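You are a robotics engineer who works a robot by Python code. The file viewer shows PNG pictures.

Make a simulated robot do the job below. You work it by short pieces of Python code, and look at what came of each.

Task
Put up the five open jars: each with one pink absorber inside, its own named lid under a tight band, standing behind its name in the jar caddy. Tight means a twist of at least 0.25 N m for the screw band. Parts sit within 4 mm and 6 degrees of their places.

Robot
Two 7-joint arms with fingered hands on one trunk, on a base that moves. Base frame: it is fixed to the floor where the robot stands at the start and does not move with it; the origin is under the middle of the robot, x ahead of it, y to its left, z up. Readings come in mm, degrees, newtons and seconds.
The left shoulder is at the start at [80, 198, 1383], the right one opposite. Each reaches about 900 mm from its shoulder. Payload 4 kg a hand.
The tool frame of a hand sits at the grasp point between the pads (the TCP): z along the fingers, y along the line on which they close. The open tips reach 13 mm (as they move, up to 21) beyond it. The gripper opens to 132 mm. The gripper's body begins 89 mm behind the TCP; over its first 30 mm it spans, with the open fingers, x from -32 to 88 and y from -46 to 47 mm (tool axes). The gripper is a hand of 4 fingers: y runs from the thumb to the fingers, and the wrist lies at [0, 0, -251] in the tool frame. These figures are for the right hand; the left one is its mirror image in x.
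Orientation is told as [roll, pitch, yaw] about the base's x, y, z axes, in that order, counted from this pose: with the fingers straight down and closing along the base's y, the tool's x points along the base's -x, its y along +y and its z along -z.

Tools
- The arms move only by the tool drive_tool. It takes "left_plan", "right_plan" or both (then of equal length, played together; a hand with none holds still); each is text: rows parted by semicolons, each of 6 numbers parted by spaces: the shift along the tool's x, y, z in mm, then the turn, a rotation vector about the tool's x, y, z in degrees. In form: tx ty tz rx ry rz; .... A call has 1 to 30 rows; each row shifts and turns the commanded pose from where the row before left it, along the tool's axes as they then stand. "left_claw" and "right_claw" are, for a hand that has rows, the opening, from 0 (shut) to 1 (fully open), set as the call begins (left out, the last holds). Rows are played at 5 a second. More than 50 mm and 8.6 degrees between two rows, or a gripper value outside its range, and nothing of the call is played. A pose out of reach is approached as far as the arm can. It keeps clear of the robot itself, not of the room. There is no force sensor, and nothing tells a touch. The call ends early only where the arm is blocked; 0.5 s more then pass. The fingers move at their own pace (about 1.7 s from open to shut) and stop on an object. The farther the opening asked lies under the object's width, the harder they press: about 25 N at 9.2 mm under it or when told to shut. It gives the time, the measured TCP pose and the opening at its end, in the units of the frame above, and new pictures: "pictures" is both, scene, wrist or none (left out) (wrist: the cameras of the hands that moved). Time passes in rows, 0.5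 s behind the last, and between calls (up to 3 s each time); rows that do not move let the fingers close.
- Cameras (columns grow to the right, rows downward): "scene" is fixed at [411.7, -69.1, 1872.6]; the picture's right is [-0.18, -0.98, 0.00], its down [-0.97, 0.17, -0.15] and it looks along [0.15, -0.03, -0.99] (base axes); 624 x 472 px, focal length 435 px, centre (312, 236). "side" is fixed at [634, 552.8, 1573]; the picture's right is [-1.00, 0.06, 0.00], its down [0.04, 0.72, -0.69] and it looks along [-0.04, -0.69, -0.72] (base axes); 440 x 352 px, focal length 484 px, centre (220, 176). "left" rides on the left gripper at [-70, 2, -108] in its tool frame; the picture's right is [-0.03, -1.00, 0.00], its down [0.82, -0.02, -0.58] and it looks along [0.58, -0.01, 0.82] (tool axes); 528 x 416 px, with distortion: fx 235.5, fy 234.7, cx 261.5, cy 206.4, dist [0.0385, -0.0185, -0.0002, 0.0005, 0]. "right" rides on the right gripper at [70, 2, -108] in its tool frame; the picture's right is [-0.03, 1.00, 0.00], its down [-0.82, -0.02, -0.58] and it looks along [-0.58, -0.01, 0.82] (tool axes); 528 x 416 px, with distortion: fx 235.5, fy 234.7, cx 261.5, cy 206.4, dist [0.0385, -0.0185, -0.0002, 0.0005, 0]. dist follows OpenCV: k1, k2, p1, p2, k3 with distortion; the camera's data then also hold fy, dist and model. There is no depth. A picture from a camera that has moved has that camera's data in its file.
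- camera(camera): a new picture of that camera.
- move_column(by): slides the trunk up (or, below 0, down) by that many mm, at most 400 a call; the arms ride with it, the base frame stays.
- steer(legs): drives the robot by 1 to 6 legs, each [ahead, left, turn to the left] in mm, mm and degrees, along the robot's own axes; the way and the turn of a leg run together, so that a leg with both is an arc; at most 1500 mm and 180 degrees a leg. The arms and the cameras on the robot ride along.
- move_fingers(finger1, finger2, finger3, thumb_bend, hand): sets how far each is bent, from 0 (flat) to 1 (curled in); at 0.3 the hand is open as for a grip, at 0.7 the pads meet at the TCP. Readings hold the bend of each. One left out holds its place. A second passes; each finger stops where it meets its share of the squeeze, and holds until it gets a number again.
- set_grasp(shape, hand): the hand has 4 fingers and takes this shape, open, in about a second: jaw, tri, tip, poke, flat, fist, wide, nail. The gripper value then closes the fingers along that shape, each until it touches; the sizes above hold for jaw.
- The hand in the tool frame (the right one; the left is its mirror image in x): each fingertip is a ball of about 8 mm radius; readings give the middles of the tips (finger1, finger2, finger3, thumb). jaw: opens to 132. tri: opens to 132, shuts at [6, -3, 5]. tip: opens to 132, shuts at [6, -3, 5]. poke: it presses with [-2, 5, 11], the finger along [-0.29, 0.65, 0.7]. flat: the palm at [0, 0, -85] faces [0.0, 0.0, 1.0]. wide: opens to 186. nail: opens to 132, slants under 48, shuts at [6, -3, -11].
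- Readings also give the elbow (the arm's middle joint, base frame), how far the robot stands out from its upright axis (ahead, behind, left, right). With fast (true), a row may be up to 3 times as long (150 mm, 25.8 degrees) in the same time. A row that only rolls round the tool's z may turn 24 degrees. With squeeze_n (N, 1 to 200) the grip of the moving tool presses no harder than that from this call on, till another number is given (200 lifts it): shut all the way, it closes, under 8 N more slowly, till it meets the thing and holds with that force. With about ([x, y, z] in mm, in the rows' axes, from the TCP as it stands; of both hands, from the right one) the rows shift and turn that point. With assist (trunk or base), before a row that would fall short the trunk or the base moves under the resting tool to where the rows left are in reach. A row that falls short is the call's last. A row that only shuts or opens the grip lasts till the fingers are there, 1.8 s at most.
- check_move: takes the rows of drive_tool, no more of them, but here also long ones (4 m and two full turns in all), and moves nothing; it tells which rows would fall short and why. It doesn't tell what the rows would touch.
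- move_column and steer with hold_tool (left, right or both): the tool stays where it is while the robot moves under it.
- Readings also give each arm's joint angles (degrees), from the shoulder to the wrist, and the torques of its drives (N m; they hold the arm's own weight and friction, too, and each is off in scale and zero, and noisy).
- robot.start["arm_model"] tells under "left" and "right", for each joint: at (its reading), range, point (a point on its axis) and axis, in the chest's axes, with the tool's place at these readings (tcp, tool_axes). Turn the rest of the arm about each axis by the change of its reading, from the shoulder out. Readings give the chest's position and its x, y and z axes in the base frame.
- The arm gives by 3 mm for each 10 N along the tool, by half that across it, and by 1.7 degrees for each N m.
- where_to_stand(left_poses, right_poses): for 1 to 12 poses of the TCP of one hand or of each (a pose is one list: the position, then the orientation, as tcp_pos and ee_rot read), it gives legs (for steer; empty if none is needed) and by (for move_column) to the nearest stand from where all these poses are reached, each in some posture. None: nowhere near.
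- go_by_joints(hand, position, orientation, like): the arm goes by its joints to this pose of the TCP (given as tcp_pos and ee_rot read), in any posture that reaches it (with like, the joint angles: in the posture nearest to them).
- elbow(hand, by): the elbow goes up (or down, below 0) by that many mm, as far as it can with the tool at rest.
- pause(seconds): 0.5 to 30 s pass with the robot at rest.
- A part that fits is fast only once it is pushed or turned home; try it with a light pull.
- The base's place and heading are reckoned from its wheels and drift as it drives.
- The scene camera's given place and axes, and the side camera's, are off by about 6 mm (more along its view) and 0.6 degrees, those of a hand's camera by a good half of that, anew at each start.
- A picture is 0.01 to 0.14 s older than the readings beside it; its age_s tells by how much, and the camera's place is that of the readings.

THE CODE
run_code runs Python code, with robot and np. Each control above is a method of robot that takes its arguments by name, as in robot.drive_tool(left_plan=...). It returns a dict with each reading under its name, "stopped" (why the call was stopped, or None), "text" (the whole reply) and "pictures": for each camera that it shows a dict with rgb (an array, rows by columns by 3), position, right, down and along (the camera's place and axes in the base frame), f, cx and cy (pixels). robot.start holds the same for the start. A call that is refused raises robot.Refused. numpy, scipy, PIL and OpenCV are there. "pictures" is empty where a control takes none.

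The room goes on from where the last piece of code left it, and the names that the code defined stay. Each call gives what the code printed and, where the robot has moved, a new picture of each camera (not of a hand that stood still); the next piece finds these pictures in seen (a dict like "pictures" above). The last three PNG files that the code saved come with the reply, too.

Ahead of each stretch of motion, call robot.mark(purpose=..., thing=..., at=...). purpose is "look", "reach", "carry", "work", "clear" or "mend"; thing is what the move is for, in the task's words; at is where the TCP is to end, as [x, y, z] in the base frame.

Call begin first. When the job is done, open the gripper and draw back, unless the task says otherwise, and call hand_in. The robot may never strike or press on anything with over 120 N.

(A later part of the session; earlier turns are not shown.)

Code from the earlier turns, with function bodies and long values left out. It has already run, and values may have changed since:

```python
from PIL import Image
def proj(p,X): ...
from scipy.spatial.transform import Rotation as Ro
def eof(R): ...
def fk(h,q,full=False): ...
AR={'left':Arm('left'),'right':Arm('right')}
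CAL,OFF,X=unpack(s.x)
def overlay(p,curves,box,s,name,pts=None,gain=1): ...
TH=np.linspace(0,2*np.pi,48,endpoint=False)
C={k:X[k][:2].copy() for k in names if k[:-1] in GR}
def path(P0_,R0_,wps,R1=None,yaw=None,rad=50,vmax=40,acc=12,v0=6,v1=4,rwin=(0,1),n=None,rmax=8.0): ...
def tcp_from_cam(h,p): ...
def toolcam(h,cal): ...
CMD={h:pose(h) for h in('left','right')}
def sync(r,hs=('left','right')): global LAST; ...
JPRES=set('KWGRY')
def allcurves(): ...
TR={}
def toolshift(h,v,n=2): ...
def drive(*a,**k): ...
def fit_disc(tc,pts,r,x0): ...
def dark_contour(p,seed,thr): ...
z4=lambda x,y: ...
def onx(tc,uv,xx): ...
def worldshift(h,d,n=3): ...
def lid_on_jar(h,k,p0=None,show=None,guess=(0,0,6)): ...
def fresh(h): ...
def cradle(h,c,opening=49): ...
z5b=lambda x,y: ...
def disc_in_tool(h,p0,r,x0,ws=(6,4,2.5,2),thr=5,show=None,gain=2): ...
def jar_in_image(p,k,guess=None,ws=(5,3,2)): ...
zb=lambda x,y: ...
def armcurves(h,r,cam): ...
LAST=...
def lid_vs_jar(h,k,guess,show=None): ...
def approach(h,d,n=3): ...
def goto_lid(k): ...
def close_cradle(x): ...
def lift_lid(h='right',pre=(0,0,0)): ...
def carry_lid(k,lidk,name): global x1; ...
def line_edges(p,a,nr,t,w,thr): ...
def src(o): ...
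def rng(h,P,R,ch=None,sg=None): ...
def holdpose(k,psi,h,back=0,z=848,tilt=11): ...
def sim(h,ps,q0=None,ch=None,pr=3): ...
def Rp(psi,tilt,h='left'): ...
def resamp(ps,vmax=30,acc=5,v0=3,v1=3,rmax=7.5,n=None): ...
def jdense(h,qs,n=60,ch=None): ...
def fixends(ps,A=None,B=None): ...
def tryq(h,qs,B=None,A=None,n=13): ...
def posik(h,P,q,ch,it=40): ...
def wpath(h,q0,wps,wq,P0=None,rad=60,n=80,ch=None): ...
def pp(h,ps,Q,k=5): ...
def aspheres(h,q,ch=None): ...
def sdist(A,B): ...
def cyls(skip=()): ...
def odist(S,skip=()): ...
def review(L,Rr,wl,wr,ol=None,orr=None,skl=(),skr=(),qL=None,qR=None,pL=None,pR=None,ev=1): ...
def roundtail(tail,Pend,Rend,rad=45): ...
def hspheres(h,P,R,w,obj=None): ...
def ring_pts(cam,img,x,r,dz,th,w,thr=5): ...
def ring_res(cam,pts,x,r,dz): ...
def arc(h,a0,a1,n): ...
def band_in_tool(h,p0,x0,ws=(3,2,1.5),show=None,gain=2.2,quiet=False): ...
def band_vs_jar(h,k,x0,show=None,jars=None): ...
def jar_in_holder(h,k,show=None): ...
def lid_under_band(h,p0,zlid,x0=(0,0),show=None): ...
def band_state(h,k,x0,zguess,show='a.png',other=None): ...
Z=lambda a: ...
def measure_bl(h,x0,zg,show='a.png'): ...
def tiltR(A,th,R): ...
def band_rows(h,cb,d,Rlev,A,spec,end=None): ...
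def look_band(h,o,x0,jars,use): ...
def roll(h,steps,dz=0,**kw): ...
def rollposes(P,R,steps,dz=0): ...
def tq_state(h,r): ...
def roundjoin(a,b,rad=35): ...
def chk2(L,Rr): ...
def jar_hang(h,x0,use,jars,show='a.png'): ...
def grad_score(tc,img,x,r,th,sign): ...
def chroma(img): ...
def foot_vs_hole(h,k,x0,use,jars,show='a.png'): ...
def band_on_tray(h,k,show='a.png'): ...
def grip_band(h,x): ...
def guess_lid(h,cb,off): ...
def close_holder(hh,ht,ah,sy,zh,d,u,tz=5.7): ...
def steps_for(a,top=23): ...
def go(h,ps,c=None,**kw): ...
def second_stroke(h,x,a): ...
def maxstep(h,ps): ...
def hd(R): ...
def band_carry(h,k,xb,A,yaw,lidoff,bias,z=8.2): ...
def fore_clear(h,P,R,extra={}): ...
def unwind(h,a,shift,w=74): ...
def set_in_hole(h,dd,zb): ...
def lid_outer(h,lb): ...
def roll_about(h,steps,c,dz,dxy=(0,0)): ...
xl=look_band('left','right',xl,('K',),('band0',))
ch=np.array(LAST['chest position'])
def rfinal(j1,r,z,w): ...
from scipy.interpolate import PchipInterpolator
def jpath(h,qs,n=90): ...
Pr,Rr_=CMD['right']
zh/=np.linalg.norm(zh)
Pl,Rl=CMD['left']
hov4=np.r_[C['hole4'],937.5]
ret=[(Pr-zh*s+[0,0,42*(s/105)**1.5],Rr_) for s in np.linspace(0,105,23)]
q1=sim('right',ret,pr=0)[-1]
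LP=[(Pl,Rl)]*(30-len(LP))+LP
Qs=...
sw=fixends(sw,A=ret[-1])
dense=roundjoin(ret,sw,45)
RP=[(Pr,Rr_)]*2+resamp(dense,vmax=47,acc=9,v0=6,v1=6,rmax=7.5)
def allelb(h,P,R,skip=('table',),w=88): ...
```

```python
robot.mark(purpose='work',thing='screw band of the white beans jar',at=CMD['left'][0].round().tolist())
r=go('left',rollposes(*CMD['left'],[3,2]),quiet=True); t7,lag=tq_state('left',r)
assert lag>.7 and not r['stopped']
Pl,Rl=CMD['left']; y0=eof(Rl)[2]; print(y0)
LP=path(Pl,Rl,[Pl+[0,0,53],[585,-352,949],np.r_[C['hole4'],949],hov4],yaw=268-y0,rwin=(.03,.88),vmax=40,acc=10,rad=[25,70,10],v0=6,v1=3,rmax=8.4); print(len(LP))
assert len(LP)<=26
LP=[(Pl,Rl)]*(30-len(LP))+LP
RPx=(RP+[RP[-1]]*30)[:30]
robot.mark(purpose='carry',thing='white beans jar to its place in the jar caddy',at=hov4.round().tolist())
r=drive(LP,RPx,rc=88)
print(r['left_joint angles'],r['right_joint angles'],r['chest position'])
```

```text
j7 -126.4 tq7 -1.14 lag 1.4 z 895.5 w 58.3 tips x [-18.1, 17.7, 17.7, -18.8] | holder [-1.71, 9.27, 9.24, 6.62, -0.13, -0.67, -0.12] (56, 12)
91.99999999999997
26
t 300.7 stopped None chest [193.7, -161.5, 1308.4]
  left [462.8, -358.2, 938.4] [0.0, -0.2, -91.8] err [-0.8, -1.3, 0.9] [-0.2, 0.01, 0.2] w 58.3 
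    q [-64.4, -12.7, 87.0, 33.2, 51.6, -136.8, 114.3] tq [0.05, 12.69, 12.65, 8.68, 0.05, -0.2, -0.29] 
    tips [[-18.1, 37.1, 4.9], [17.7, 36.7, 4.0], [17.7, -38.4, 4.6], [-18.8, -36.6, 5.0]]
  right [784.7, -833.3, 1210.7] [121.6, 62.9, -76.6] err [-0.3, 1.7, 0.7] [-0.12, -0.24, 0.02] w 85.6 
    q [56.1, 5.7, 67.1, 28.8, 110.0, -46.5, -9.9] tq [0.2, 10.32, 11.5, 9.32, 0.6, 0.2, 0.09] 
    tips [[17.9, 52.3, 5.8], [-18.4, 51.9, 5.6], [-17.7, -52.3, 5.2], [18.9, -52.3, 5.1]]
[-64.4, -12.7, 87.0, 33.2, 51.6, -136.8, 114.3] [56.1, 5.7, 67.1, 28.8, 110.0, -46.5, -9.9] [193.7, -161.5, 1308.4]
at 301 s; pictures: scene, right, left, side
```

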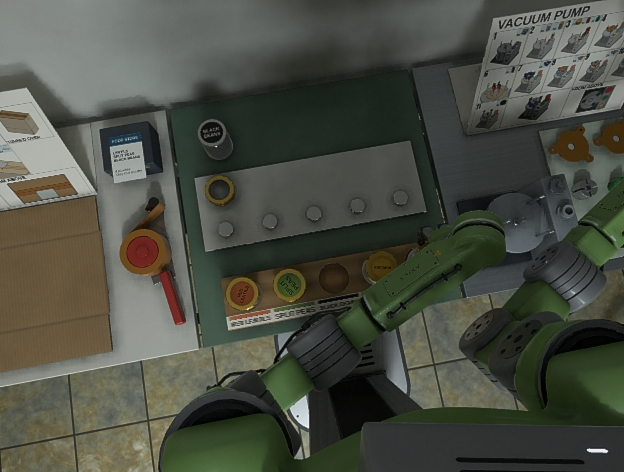

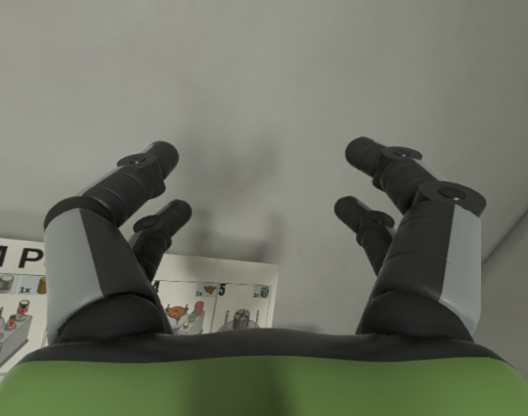

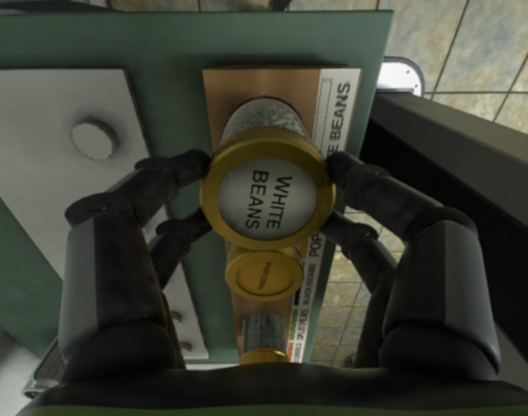

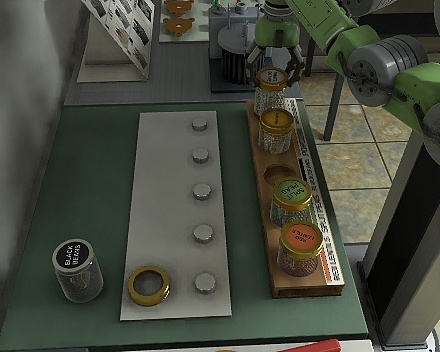

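```python
xb,d,zb=foot_vs_hole('left','hole4',xl,('hole4',),())
print(d,zb,TR['left'],CMD['left'][0])
```

```text
left band [ 1.46 -0.26 -2.89 -0.55  0.05] res 0.174 [30, 23, 14]
left true tcp [ 463.5 -361.4  938.9] rot [ 4.000e-02 -3.300e-01 -9.196e+01] true-read [ 1.62 -2.26 -0.11 -0.01 -0.01 -0.  ] true-cmd [-0.  -4.6  1.4] sd [0.43 0.52 2.67]
    [('hole4', '', 20, 20)]
 foot in tool [ 2.1  0.  94.1] score 45 foot-hole [ 0.1 -3. ] bottom z 842.8 top-hole [-0.2 -3.1]
[ 0.07854734 -3.00580366] 842.7595736771273 [ 463.54922628 -361.43276396  938.88893032] [ 463.58774885 -356.85748643  937.5       ]
at 301 s; pictures: a.png
```

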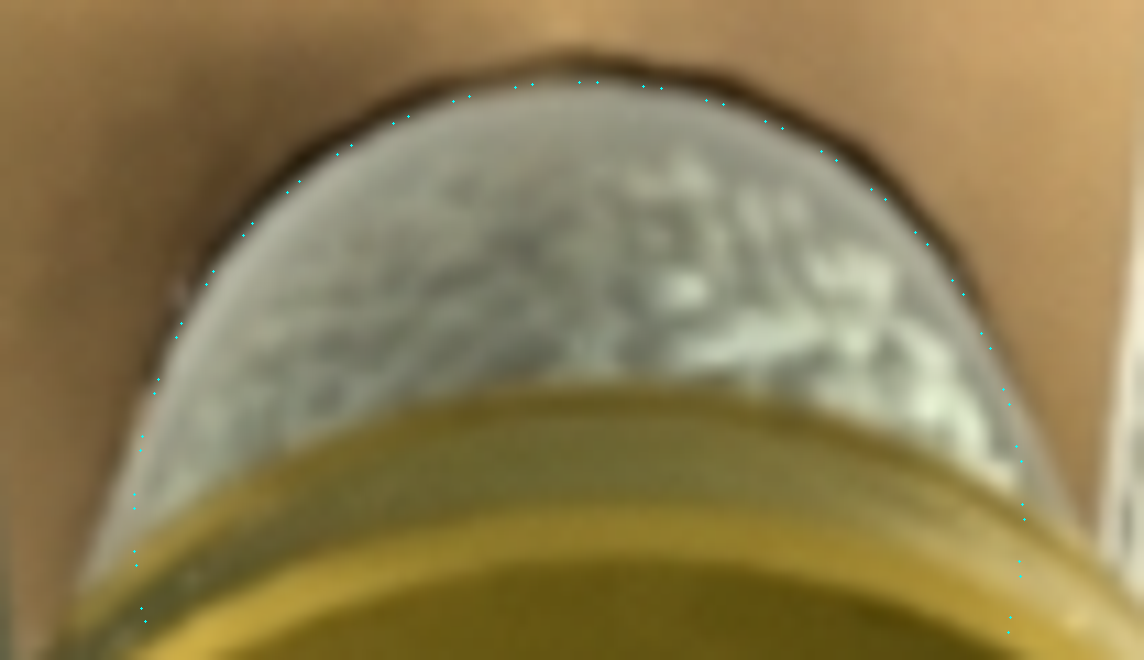

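```python
def rim_fit(h,k,xb,show='a.png'):
    ims=[fresh(h) for _ in range(4)]; img=np.mean([q['rgb'].astype(float) for q in ims],0); P_,Rm=tcp_from_cam(h,ims[0]); tc=toolcam(h,CAL); tc['rgb']=img
    th=arc(h,-55,55,40); zf=xb[2]+97; g=xb[:2]+97*np.radians([xb[4],-xb[3]])*.5
    bf=max((grad_score(tc,img[...,2:3],np.array([dx,dy,zf,0,0]),35.2,arc(h,-65,65,40),1).mean(),dx,dy) for dx in g[0]+np.arange(-3,3.1,.2) for dy in g[1]+np.arange(-3,3.1,.2))
    c0=Rm.T@(np.r_[C[k],836.07]-P_); n=Rm.T@np.array([0,0,-1.]); tl=np.degrees([-n[1],n[0]])
    bh=max((grad_score(tc,img[...,0:1],np.array([dx,dy,c0[2],*tl]),36.56,th,-1).mean(),dx,dy) for dx in c0[0]+np.arange(-6,6.1,.2) for dy in c0[1]+np.arange(-5,5.1,.2))
    fx=np.array([bf[1],bf[2],zf]); hx=np.array([bh[1],bh[2],c0[2]]); d=Rm@(fx-hx)
    print(' foot',fx.round(1),round(bf[0]),'hole',hx.round(1),round(bh[0]),'expected',c0.round(1),'foot-hole (base)',d.round(1),'true-cmd',(np.r_[C[k],836.07]-Rm@hx-CMD[h][0]).round(1))
    u,v=proj(tc,fx[None])[0].astype(int)
    overlay(tc,[fx+np.c_[35.2*np.cos(TH),35.2*np.sin(TH),0*TH],hx+np.c_[36.56*np.cos(TH),36.56*np.sin(TH),0*TH]],(u-52,v-50,u+52,v+10),11,show,None,1.9)
    return d
d4=rim_fit('left','hole4',xb)
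```

```text
 foot [ 2.1  0.  94.1] 44 hole [ 2.900e+00 -1.000e-01  1.029e+02] 27 expected [  2.9   1.5 102.9] foot-hole (base) [ 0.1 -0.8  8.8] true-cmd [-0.1 -2.4  1.5]
at 301 s; pictures: a.png
```

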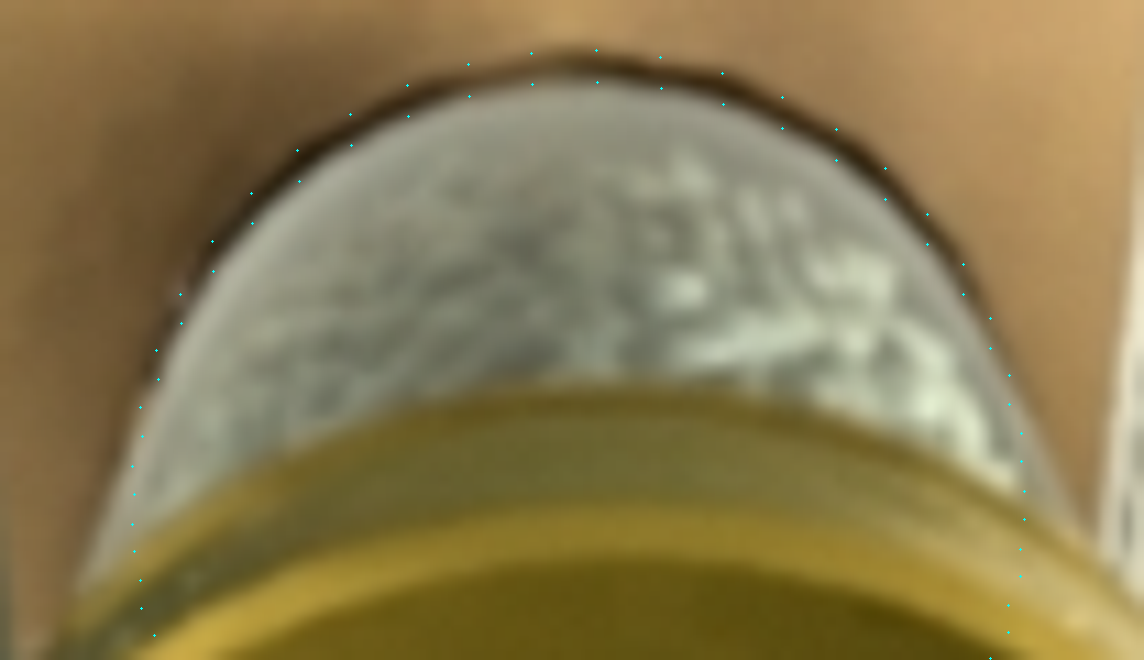

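```python
robot.mark(purpose='carry',thing='white beans jar to its place in the jar caddy',at=[463.5,-356.2,904])
r=set_in_hole('left',[-.1,.7],843.0)
```

```text
t 302.0 stopped None chest [193.5, -161.5, 1308.4]
  left [463.6, -356.9, 927.1] [0.1, -0.2, -91.8] err [0.1, -0.7, 2.1] [-0.2, -0.09, 0.2] w 58.3 
    q [-64.3, -13.2, 85.3, 34.4, 50.1, -134.7, 112.8] tq [-0.46, 10.66, 11.26, 7.12, 0.14, -0.24, -0.27] 
    tips [[-18.1, 37.1, 4.9], [17.7, 36.7, 4.0], [17.7, -38.4, 4.6], [-18.8, -36.6, 5.0]]
t 303.3 stopped None chest [190.8, -159.2, 1308.9]
  left [464.6, -361.3, 922.6] [0.6, -1.1, -91.5] err [1.1, -5.1, 20.8] [-1.12, -0.57, 0.51] w 59.1 
    q [-64.2, -12.4, 83.5, 34.8, 48.7, -132.3, 111.4] tq [0.92, -2.77, -4.26, -3.7, -0.83, -0.72, -0.42] 
    tips [[-18.5, 35.9, 4.5], [17.9, 35.9, 2.5], [17.5, -38.9, 4.5], [-18.7, -38.6, 4.7]]
at 303 s; pictures: scene, left, side
```

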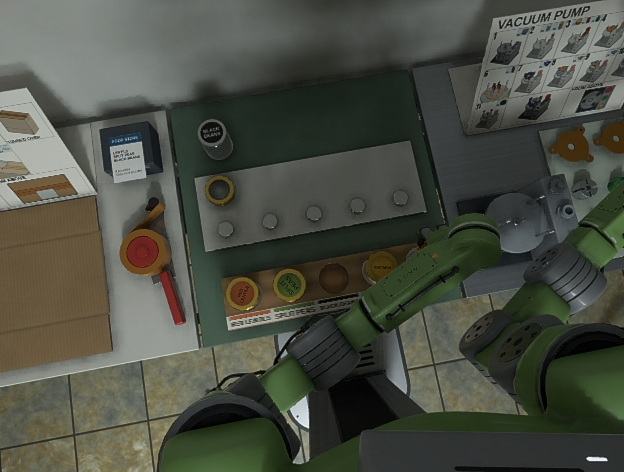

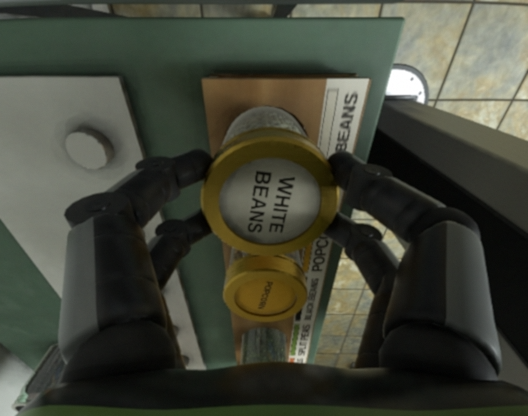

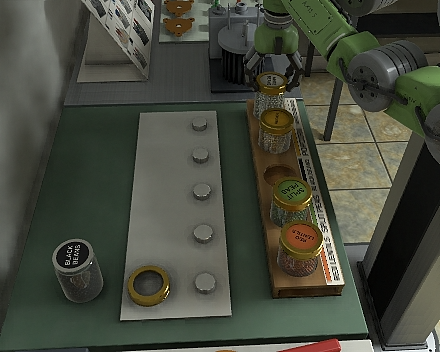

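```python
xb_old=xb.copy()
p0=fresh('left'); xb2=band_in_tool('left',p0,xb+[0,1.5,-1,0,0],show='b.png')
d=rim_fit('left','hole4',xb2)
ims=np.mean([fresh('side')['rgb'].astype(float) for _ in range(4)],0)
Image.fromarray(np.clip(ims*2,0,255).astype(np.uint8)).crop((235,55,315,165)).resize((800,1100),Image.BICUBIC).save('c.png')
print(CMD['left'][0], tcp_from_cam('left',p0)[0])
```

```text
left band [ 0.59 -1.56 -6.14 -1.33  3.34] res 0.133 [30, 23, 16]
 foot [ 6.4 -0.2 90.9] 26 hole [ 6.2 -0.5 87.5] 15 expected [ 7.4 -1.9 87.5] foot-hole (base) [ 0.3  0.1 -3.4] true-cmd [-0.3 -5.1 21.8]
[ 463.48774885 -356.15748643  901.8       ] [ 464.58916309 -362.51581531  923.67362681]
at 303 s; pictures: b.png, a.png, c.png
```

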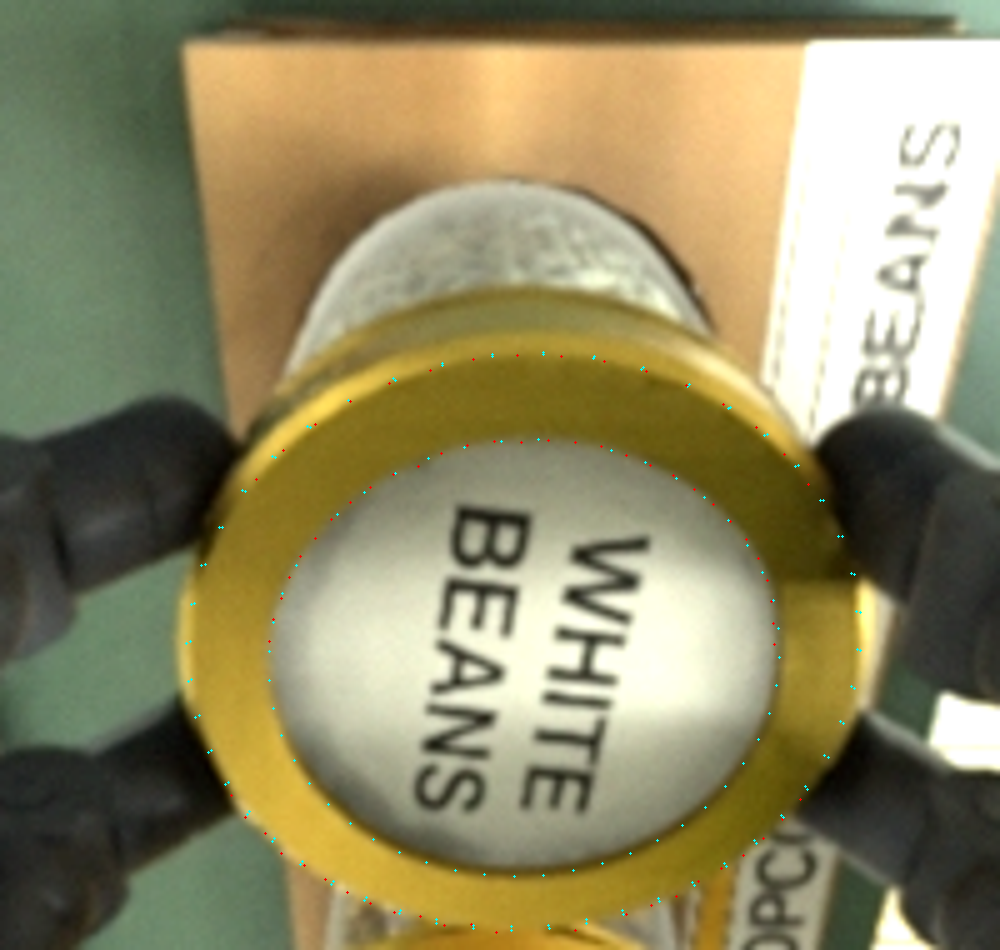

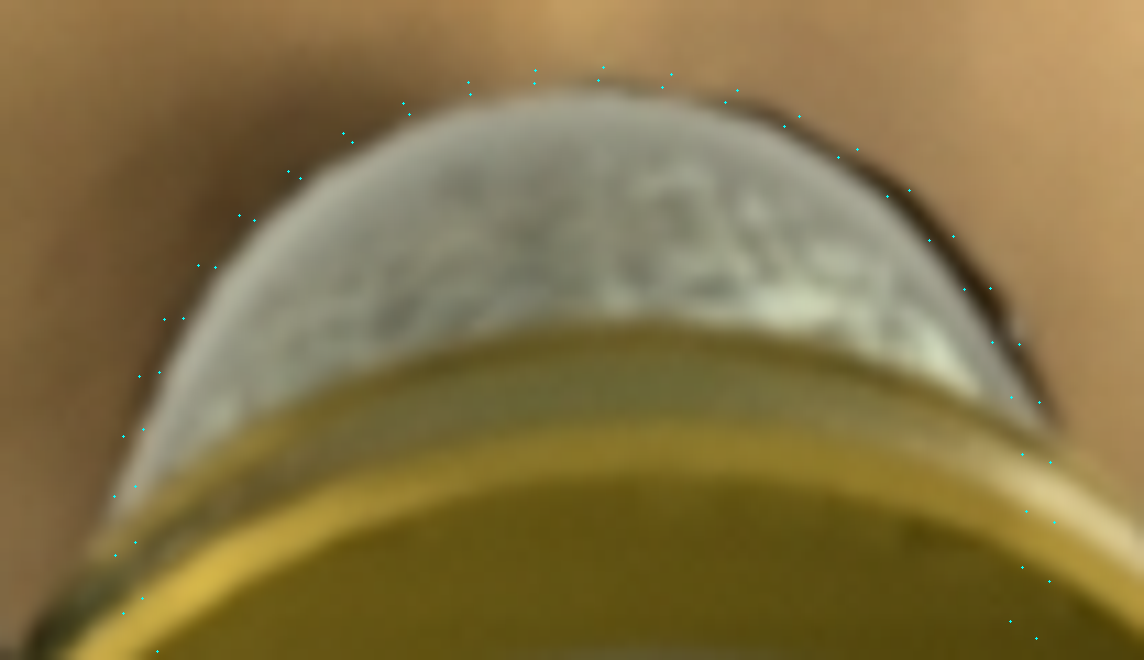

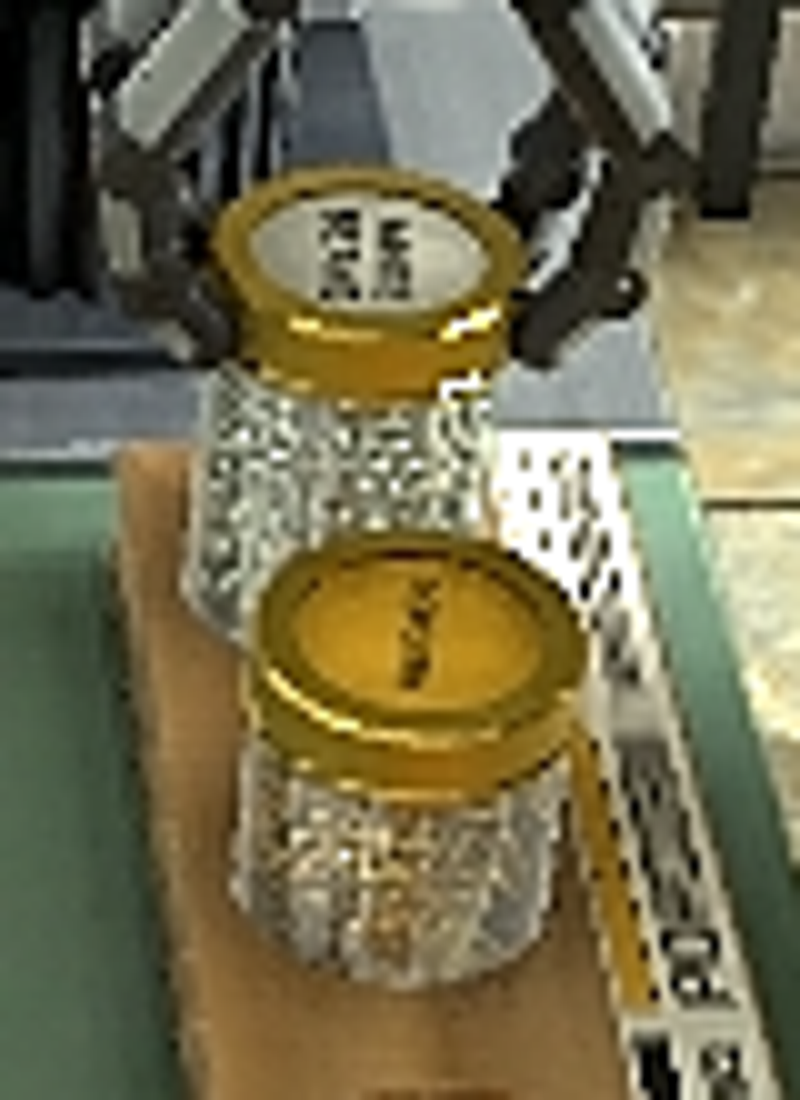

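```python
P,R=CMD['left']
robot.mark(purpose='mend',thing='white beans jar, caught on the rim of its caddy hole',at=[462.8,-360,935])
r=go('left',[(np.array([463.3,-357,912.]),R),(np.array([463.0,-358.3,922.]),R),(np.array([462.8,-359.5,930.]),R),(np.array([462.8,-360,934.5]),R)])
```

```text
t 304.6 stopped None chest [193.2, -160.8, 1307.7]
  left [465.0, -361.3, 936.1] [-0.1, -0.2, -91.8] err [2.2, -1.3, 1.6] [-0.2, 0.11, 0.2] w 58.9 
    q [-64.3, -12.2, 86.7, 32.3, 50.7, -135.4, 113.3] tq [0.2, 13.25, 12.41, 8.02, 0.12, -0.14, -0.27] 
    tips [[-18.5, 35.9, 4.5], [18.3, 35.5, 3.5], [17.5, -38.9, 4.5], [-18.8, -37.0, 4.8]]
at 305 s; pictures: scene, left, side
```

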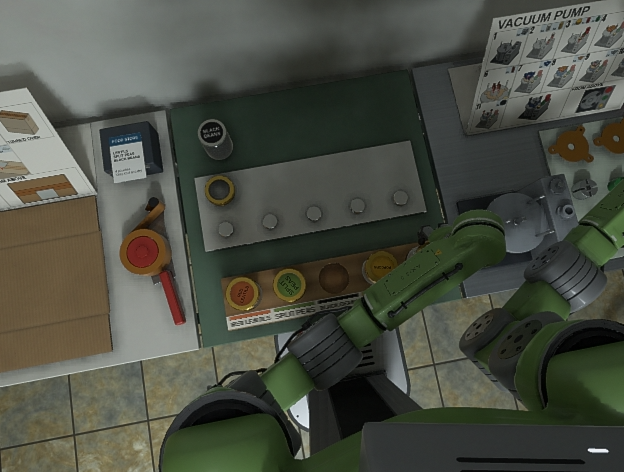

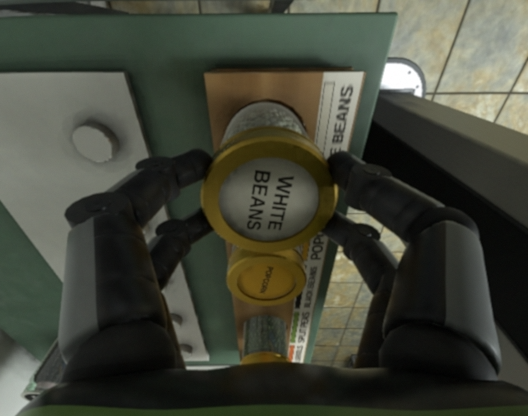

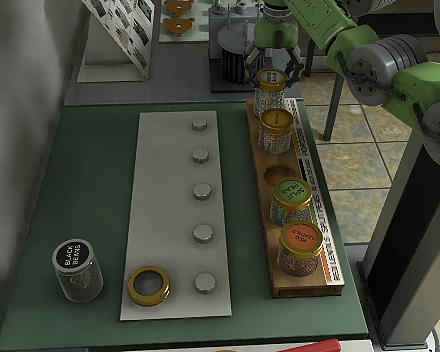

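```python
p0=fresh('left'); xb3=band_in_tool('left',p0,(xb+xb2)/2,show='b.png')
d=rim_fit('left','hole4',xb3)
ims=np.mean([fresh('side')['rgb'].astype(float) for _ in range(4)],0)
Image.fromarray(np.clip(ims*2,0,255).astype(np.uint8)).crop((235,55,315,165)).resize((800,1100),Image.BICUBIC).save('c.png')
print(CMD['left'][0], tcp_from_cam('left',p0)[0])
```

```text
left band [ 0.99 -1.08 -4.06 -0.86  1.68] res 0.174 [30, 24, 14]
 foot [ 4.6 -0.4 92.9] 47 hole [ 4.6 -1.3 99.4] 28 expected [ 3.6 -1.1 99.4] foot-hole (base) [1.  0.  6.4] true-cmd [ 1.9 -1.   1. ]
[ 462.8 -360.   934.5] [ 464.57393915 -359.99488786  935.46278482]
at 305 s; pictures: b.png, a.png, c.png
```

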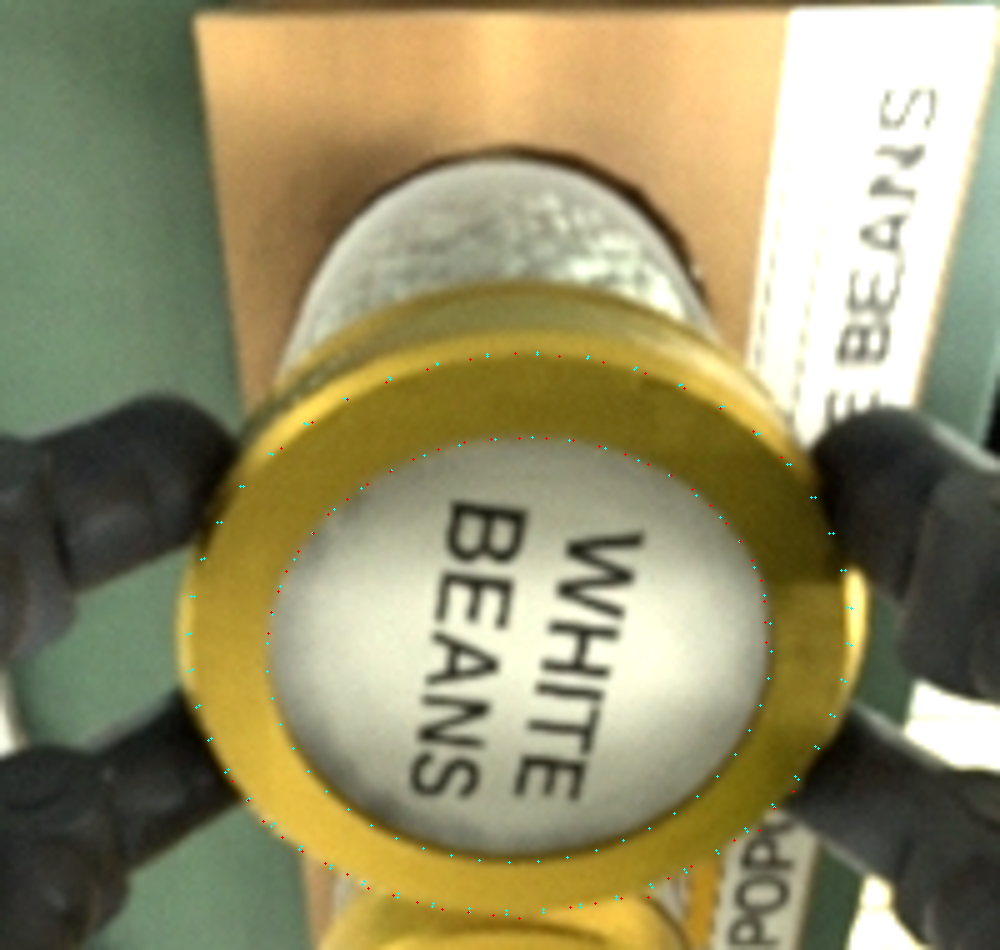

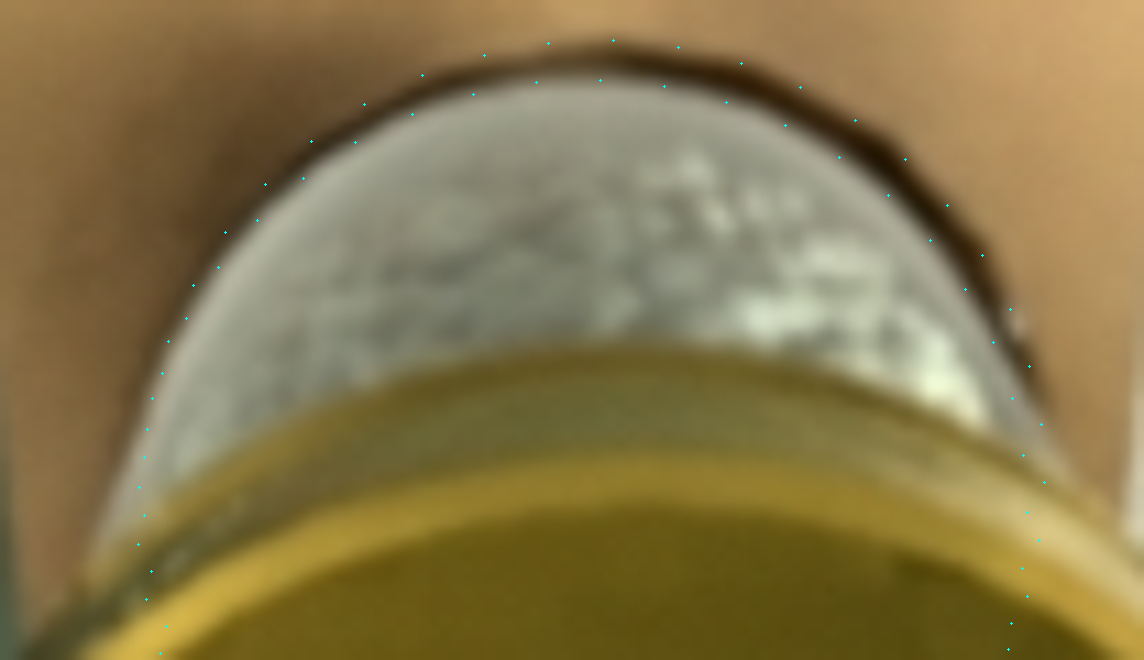

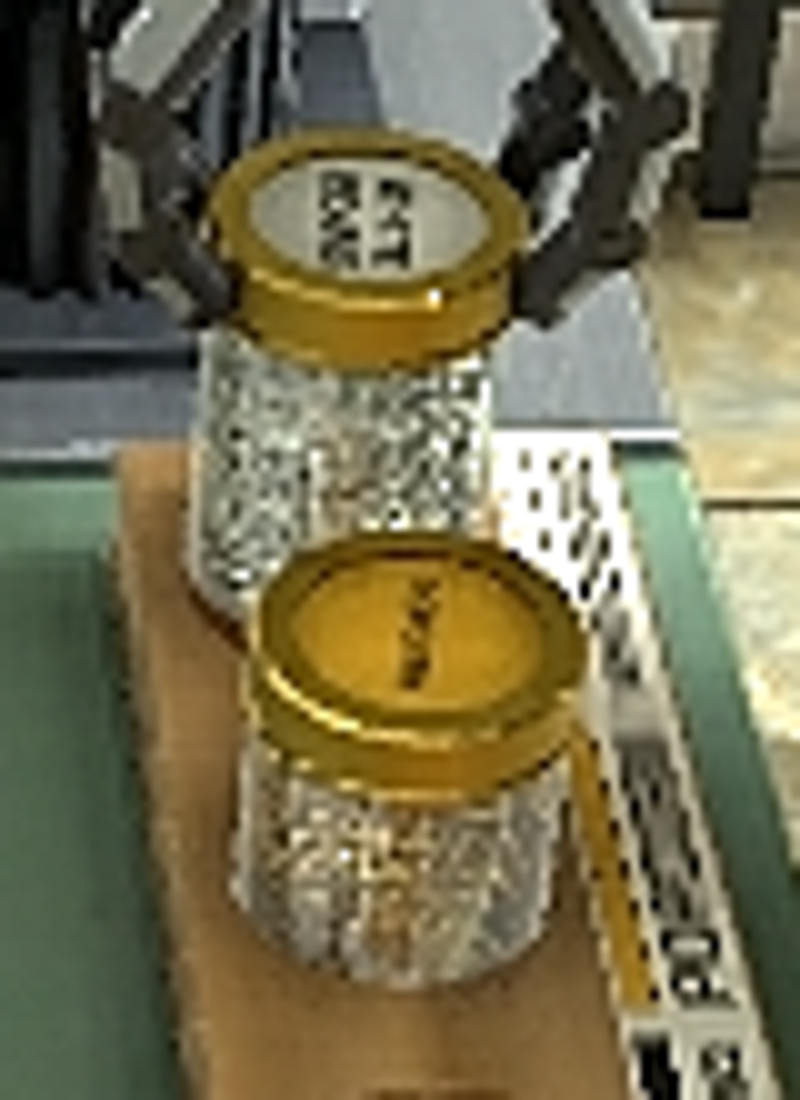

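```python
P,R=CMD['left']; ft=np.array([4.6,-.4,92.9]); F0=P+R@ft
def upr(a,dz,dxy): 
    Rn=Ro.from_rotvec(np.radians([-1.9*a,.4*a,0])).as_matrix()@R; return F0+np.r_[np.array(dxy)*a,dz]-Rn@ft,Rn
robot.mark(purpose='mend',thing='white beans jar, stood upright over its caddy hole',at=upr(1,-4,(0,0))[0].round().tolist())
r=go('left',[upr(.5,-.8,(0,0)),upr(.9,-2.5,(0,0)),upr(1,-4.5,(0,0))])
```

```text
t 305.5 stopped None chest [193.4, -160.6, 1307.8]
  left [462.9, -357.4, 931.6] [-0.4, -1.8, -91.9] err [-0.5, -0.5, 1.5] [0.11, 0.06, 0.09] w 59.0 
    q [-63.6, -14.6, 86.8, 34.8, 50.5, -133.5, 111.5] tq [0.27, 12.7, 12.87, 8.29, 0.12, -0.1, -0.21] 
    tips [[-18.5, 35.9, 4.5], [18.3, 35.5, 3.5], [17.5, -38.9, 4.5], [-18.8, -37.0, 4.8]]
at 306 s; pictures: scene, left, side
```

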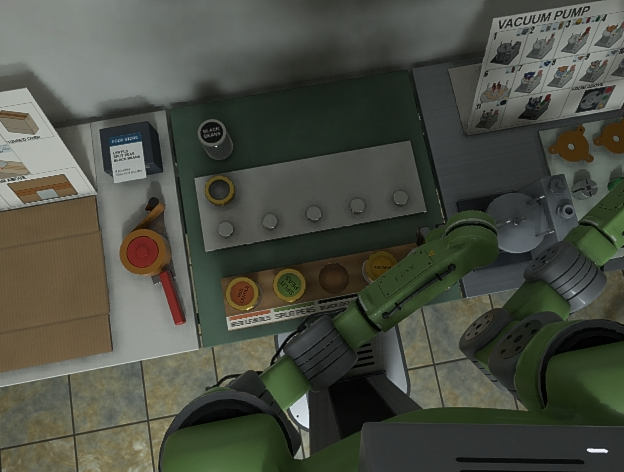

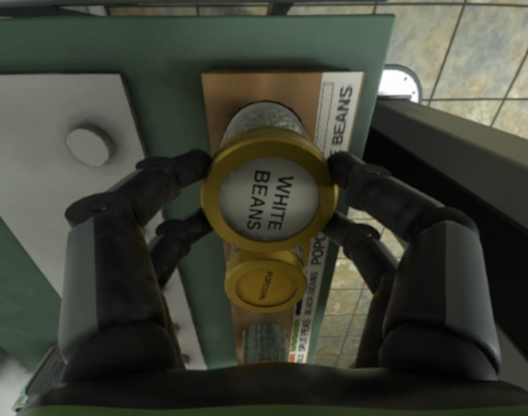

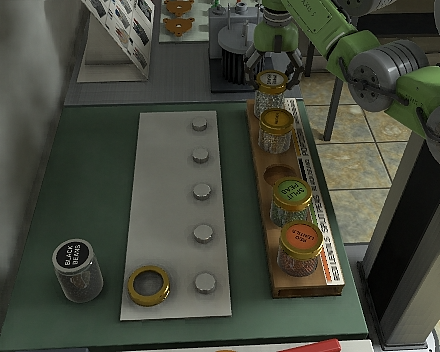

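```python
p0=fresh('left'); xb3=band_in_tool('left',p0,xb3)
d=rim_fit('left','hole4',xb3)
Rm=tcp_from_cam('left',p0)[1]; print(np.degrees((Rm@(np.array([4.6,-.4,92.9])-xb3[:3]))[:2]/97))
```

```text
left band [ 1.05 -1.06 -3.9  -0.97  1.68] res 0.119 [30, 22, 14]
 foot [ 4.7 -0.2 93.1] 49 hole [ 4.5 -0.3 94.5] 31 expected [ 2.5  1.7 94.5] foot-hole (base) [0.1 0.2 1.4] true-cmd [ 1.2 -1.4  0.5]
[-0.09121844  0.21286325]
at 306 s; pictures: a.png
```

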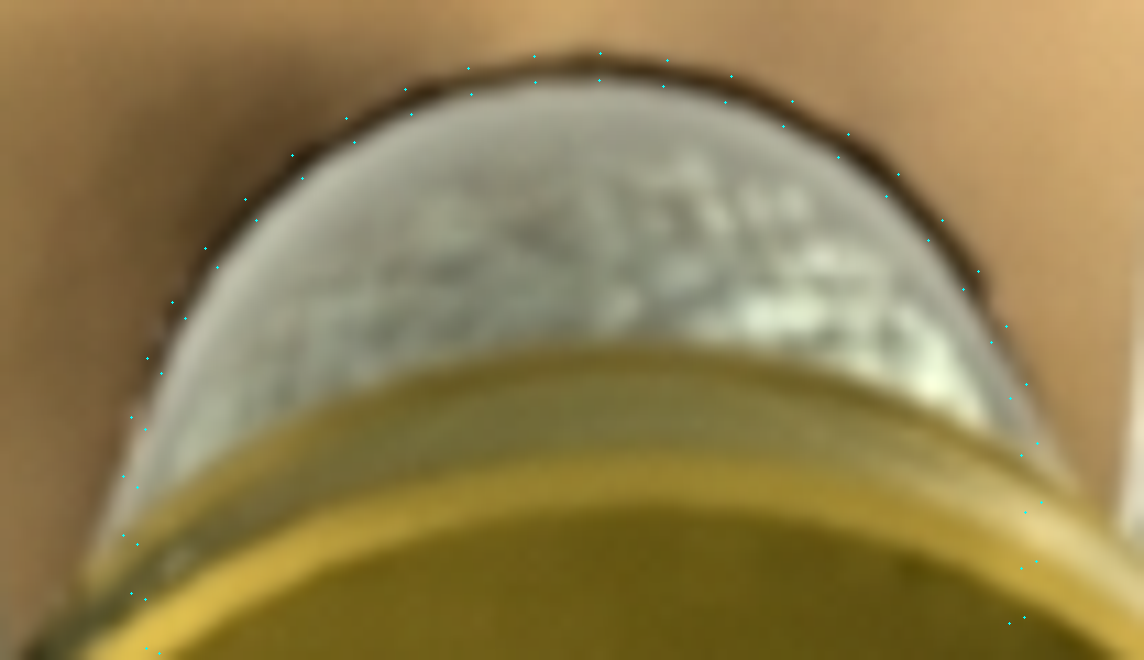

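```python
def enter_hole(h,dd,zb):
    P,R=CMD[h]; dd=np.r_[dd,0]; e0=LAST[h+'_tcp_pos'][2]-P[2]; z1=zb-825.5; fr=((.9,.1),(1,.35),(1,.7),(1,1)) if z1<13 else((.8,.08),(1,.25),(1,.5),(1,.78),(1,1))
    r=go(h,[(P+dd*a+[0,0,-z1*f],R) for a,f in fr]); e=r[h+'_tcp_pos'][2]-CMD[h][0][2]-max(e0,0); print('extra z error',round(e,1))
    if e<1.5:
        P,R=CMD[h]; r=go(h,[(P+[0,0,-z],R) for z in(5.5,11.5,15.8,18.2)])
    return r
robot.mark(purpose='carry',thing='white beans jar to its place in the jar caddy',at=[463.3,-357.5,903])
r=enter_hole('left',[-.2,-.7],835.5)
```

```text
t 306.6 stopped None chest [194.0, -160.5, 1307.8]
  left [463.8, -358.7, 926.1] [-0.3, -1.8, -91.9] err [0.6, -1.1, 6.0] [0.11, -0.04, 0.1] w 58.9 
    q [-63.7, -14.0, 85.5, 34.8, 49.6, -132.2, 110.8] tq [-0.63, 10.18, 9.41, 5.74, 0.17, 0.17, -0.31] 
    tips [[-18.5, 35.9, 4.5], [18.3, 35.5, 3.5], [17.5, -39.2, 3.1], [-18.8, -37.0, 4.8]]
extra z error 4.5
at 307 s; pictures: scene, left, side
```

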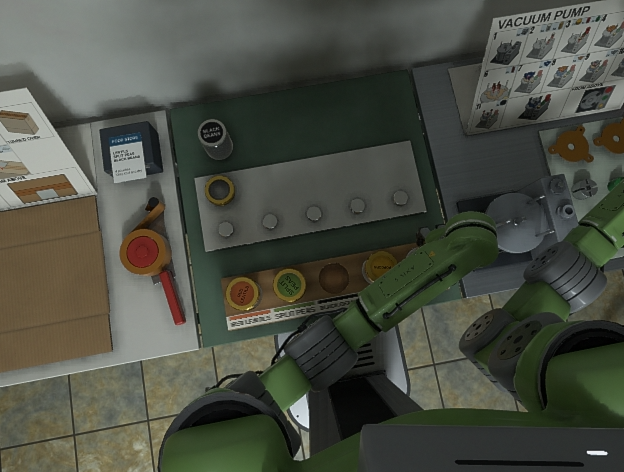

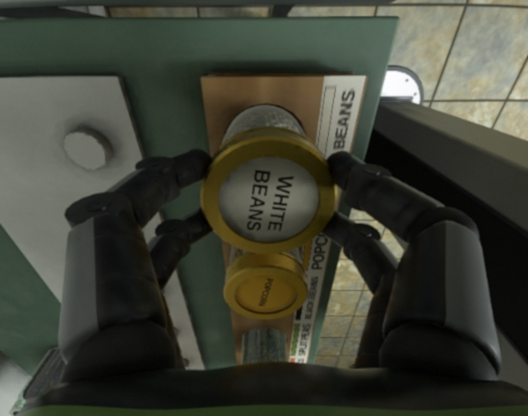

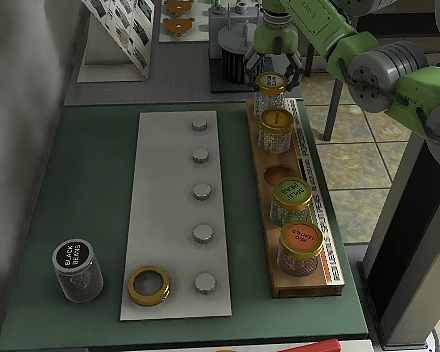

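```python
p0=fresh('left'); xb4=band_in_tool('left',p0,xb3)
d=rim_fit('left','hole4',xb4)
print('change',(xb4-xb3).round(2))
ims=np.mean([fresh('side')['rgb'].astype(float) for _ in range(6)],0)
Image.fromarray(np.clip(ims*2,0,255).astype(np.uint8)).crop((235,55,325,275)).resize((540,1320),Image.BICUBIC).save('c.png')
ims=np.mean([fresh('left')['rgb'].astype(float) for _ in range(4)],0)
Image.fromarray(np.clip(ims*2,0,255).astype(np.uint8)).crop((170,50,400,380)).resize((920,1320),Image.BICUBIC).save('b.png')
```

```text
left band [ 0.82 -1.05 -4.38 -1.35  2.95] res 0.153 [30, 24, 15]
 foot [ 6.3 -0.1 92.6] 39 hole [ 5.9 -0.1 88.5] 26 expected [ 5.7  0.9 88.5] foot-hole (base) [-0.   0.3 -4.2] true-cmd [ 0.8 -2.4  4.6]
change [-0.22  0.01 -0.47 -0.37  1.27]
at 307 s; pictures: a.png, c.png, b.png
```

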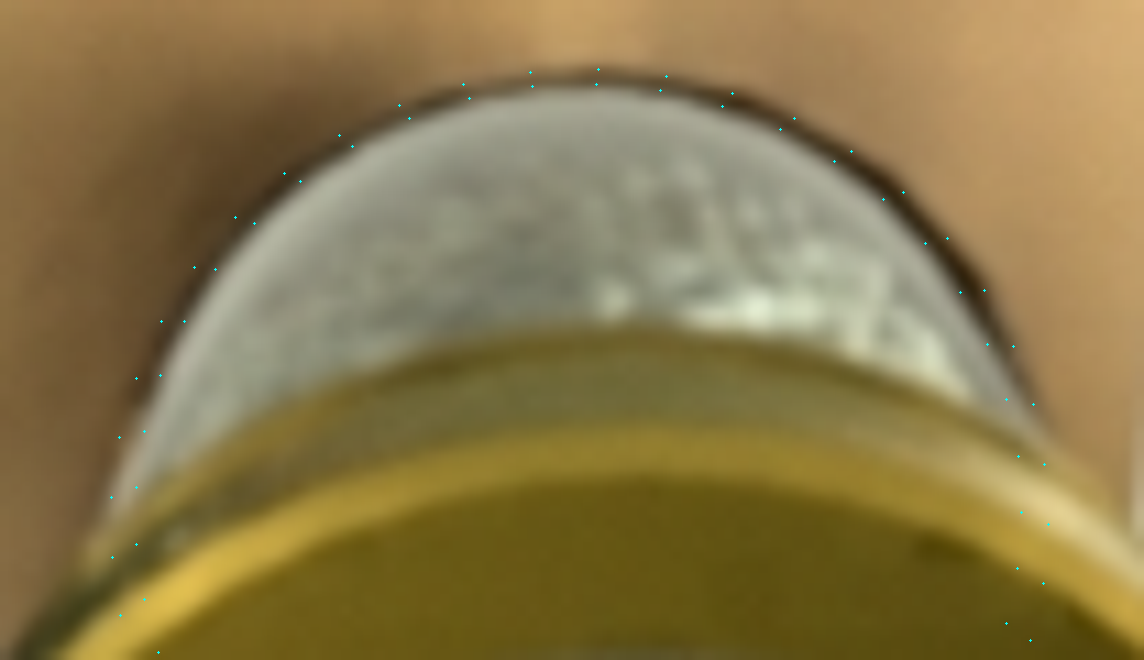

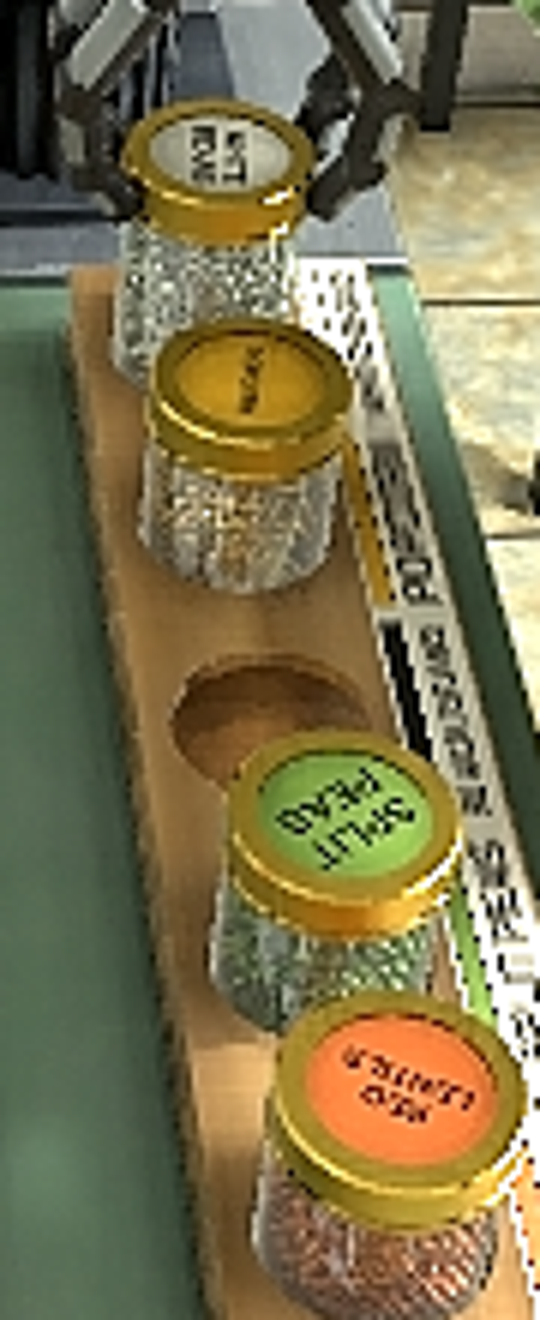

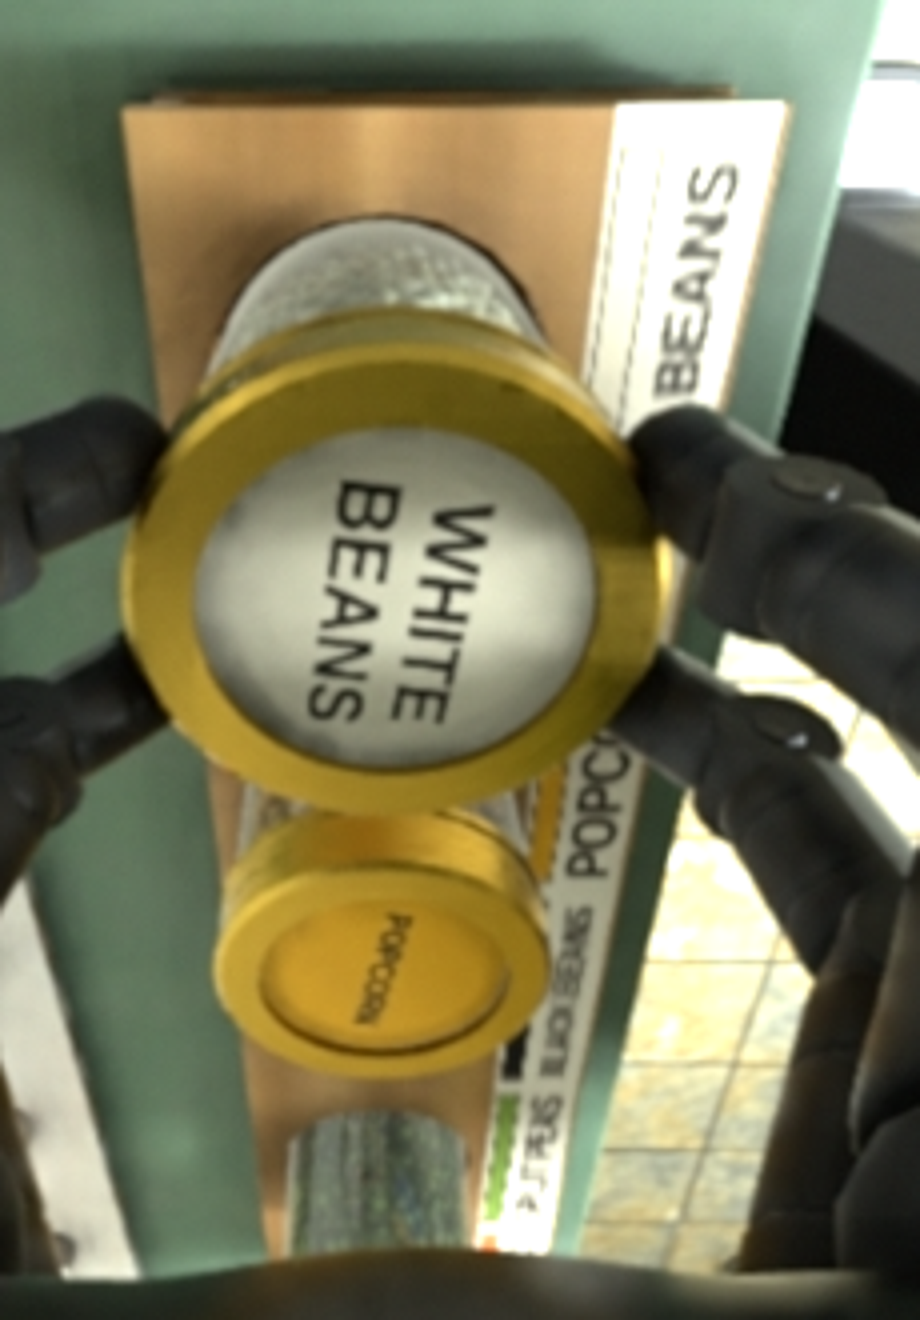

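```python
P,R=CMD['left']
robot.mark(purpose='mend',thing='white beans jar, caught on the rim of its caddy hole',at=(P+[-.7,-.8,6]).round().tolist())
r=go('left',[(P+[-.3,-.3,3.5],R),(P+[-.7,-.8,6],R)])
```

```text
t 307.5 stopped None chest [196.4, -160.3, 1309.7]
  left [463.1, -359.6, 927.0] [-0.3, -1.8, -91.9] err [0.6, -1.2, 0.9] [0.11, -0.04, 0.1] w 58.9 
    q [-63.7, -14.6, 86.2, 34.8, 49.8, -132.6, 111.1] tq [0.47, 12.81, 12.55, 8.28, 0.4, 0.1, -0.25] 
    tips [[-18.5, 35.9, 4.5], [17.9, 37.4, 3.5], [17.5, -39.2, 3.1], [-18.8, -37.0, 4.8]]
at 308 s; pictures: scene, side
```

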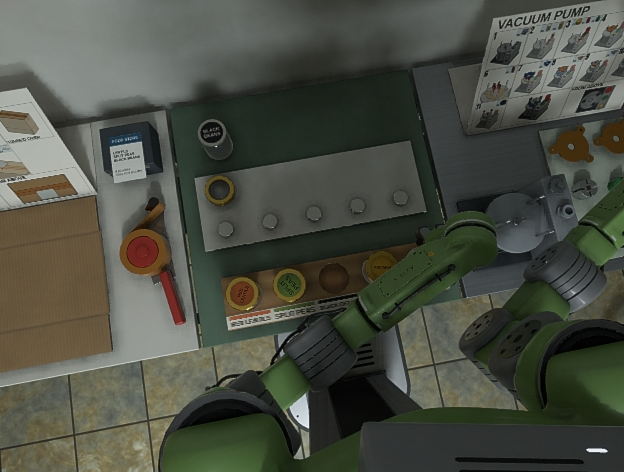

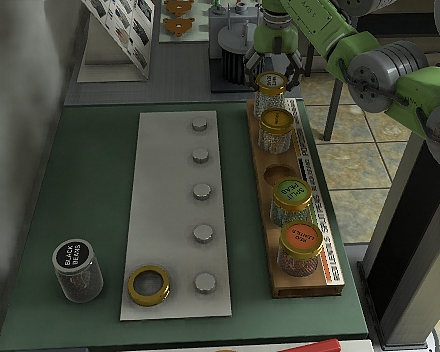

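```python
p0=fresh('left'); xb5=band_in_tool('left',p0,xb3)
d=rim_fit('left','hole4',xb5)
print('change',(xb5-xb3).round(2))
```

```text
left band [ 0.88 -0.99 -4.11 -1.14  2.82] res 0.156 [28, 23, 15]
 foot [ 6.3 -0.  92.9] 44 hole [ 5.7 -0.2 91.4] 25 expected [ 4.9  1.  91.4] foot-hole (base) [ 0.2  0.5 -1.5] true-cmd [ 1.8 -1.   1.6]
change [-0.17  0.08 -0.21 -0.17  1.14]
at 308 s; pictures: a.png
```

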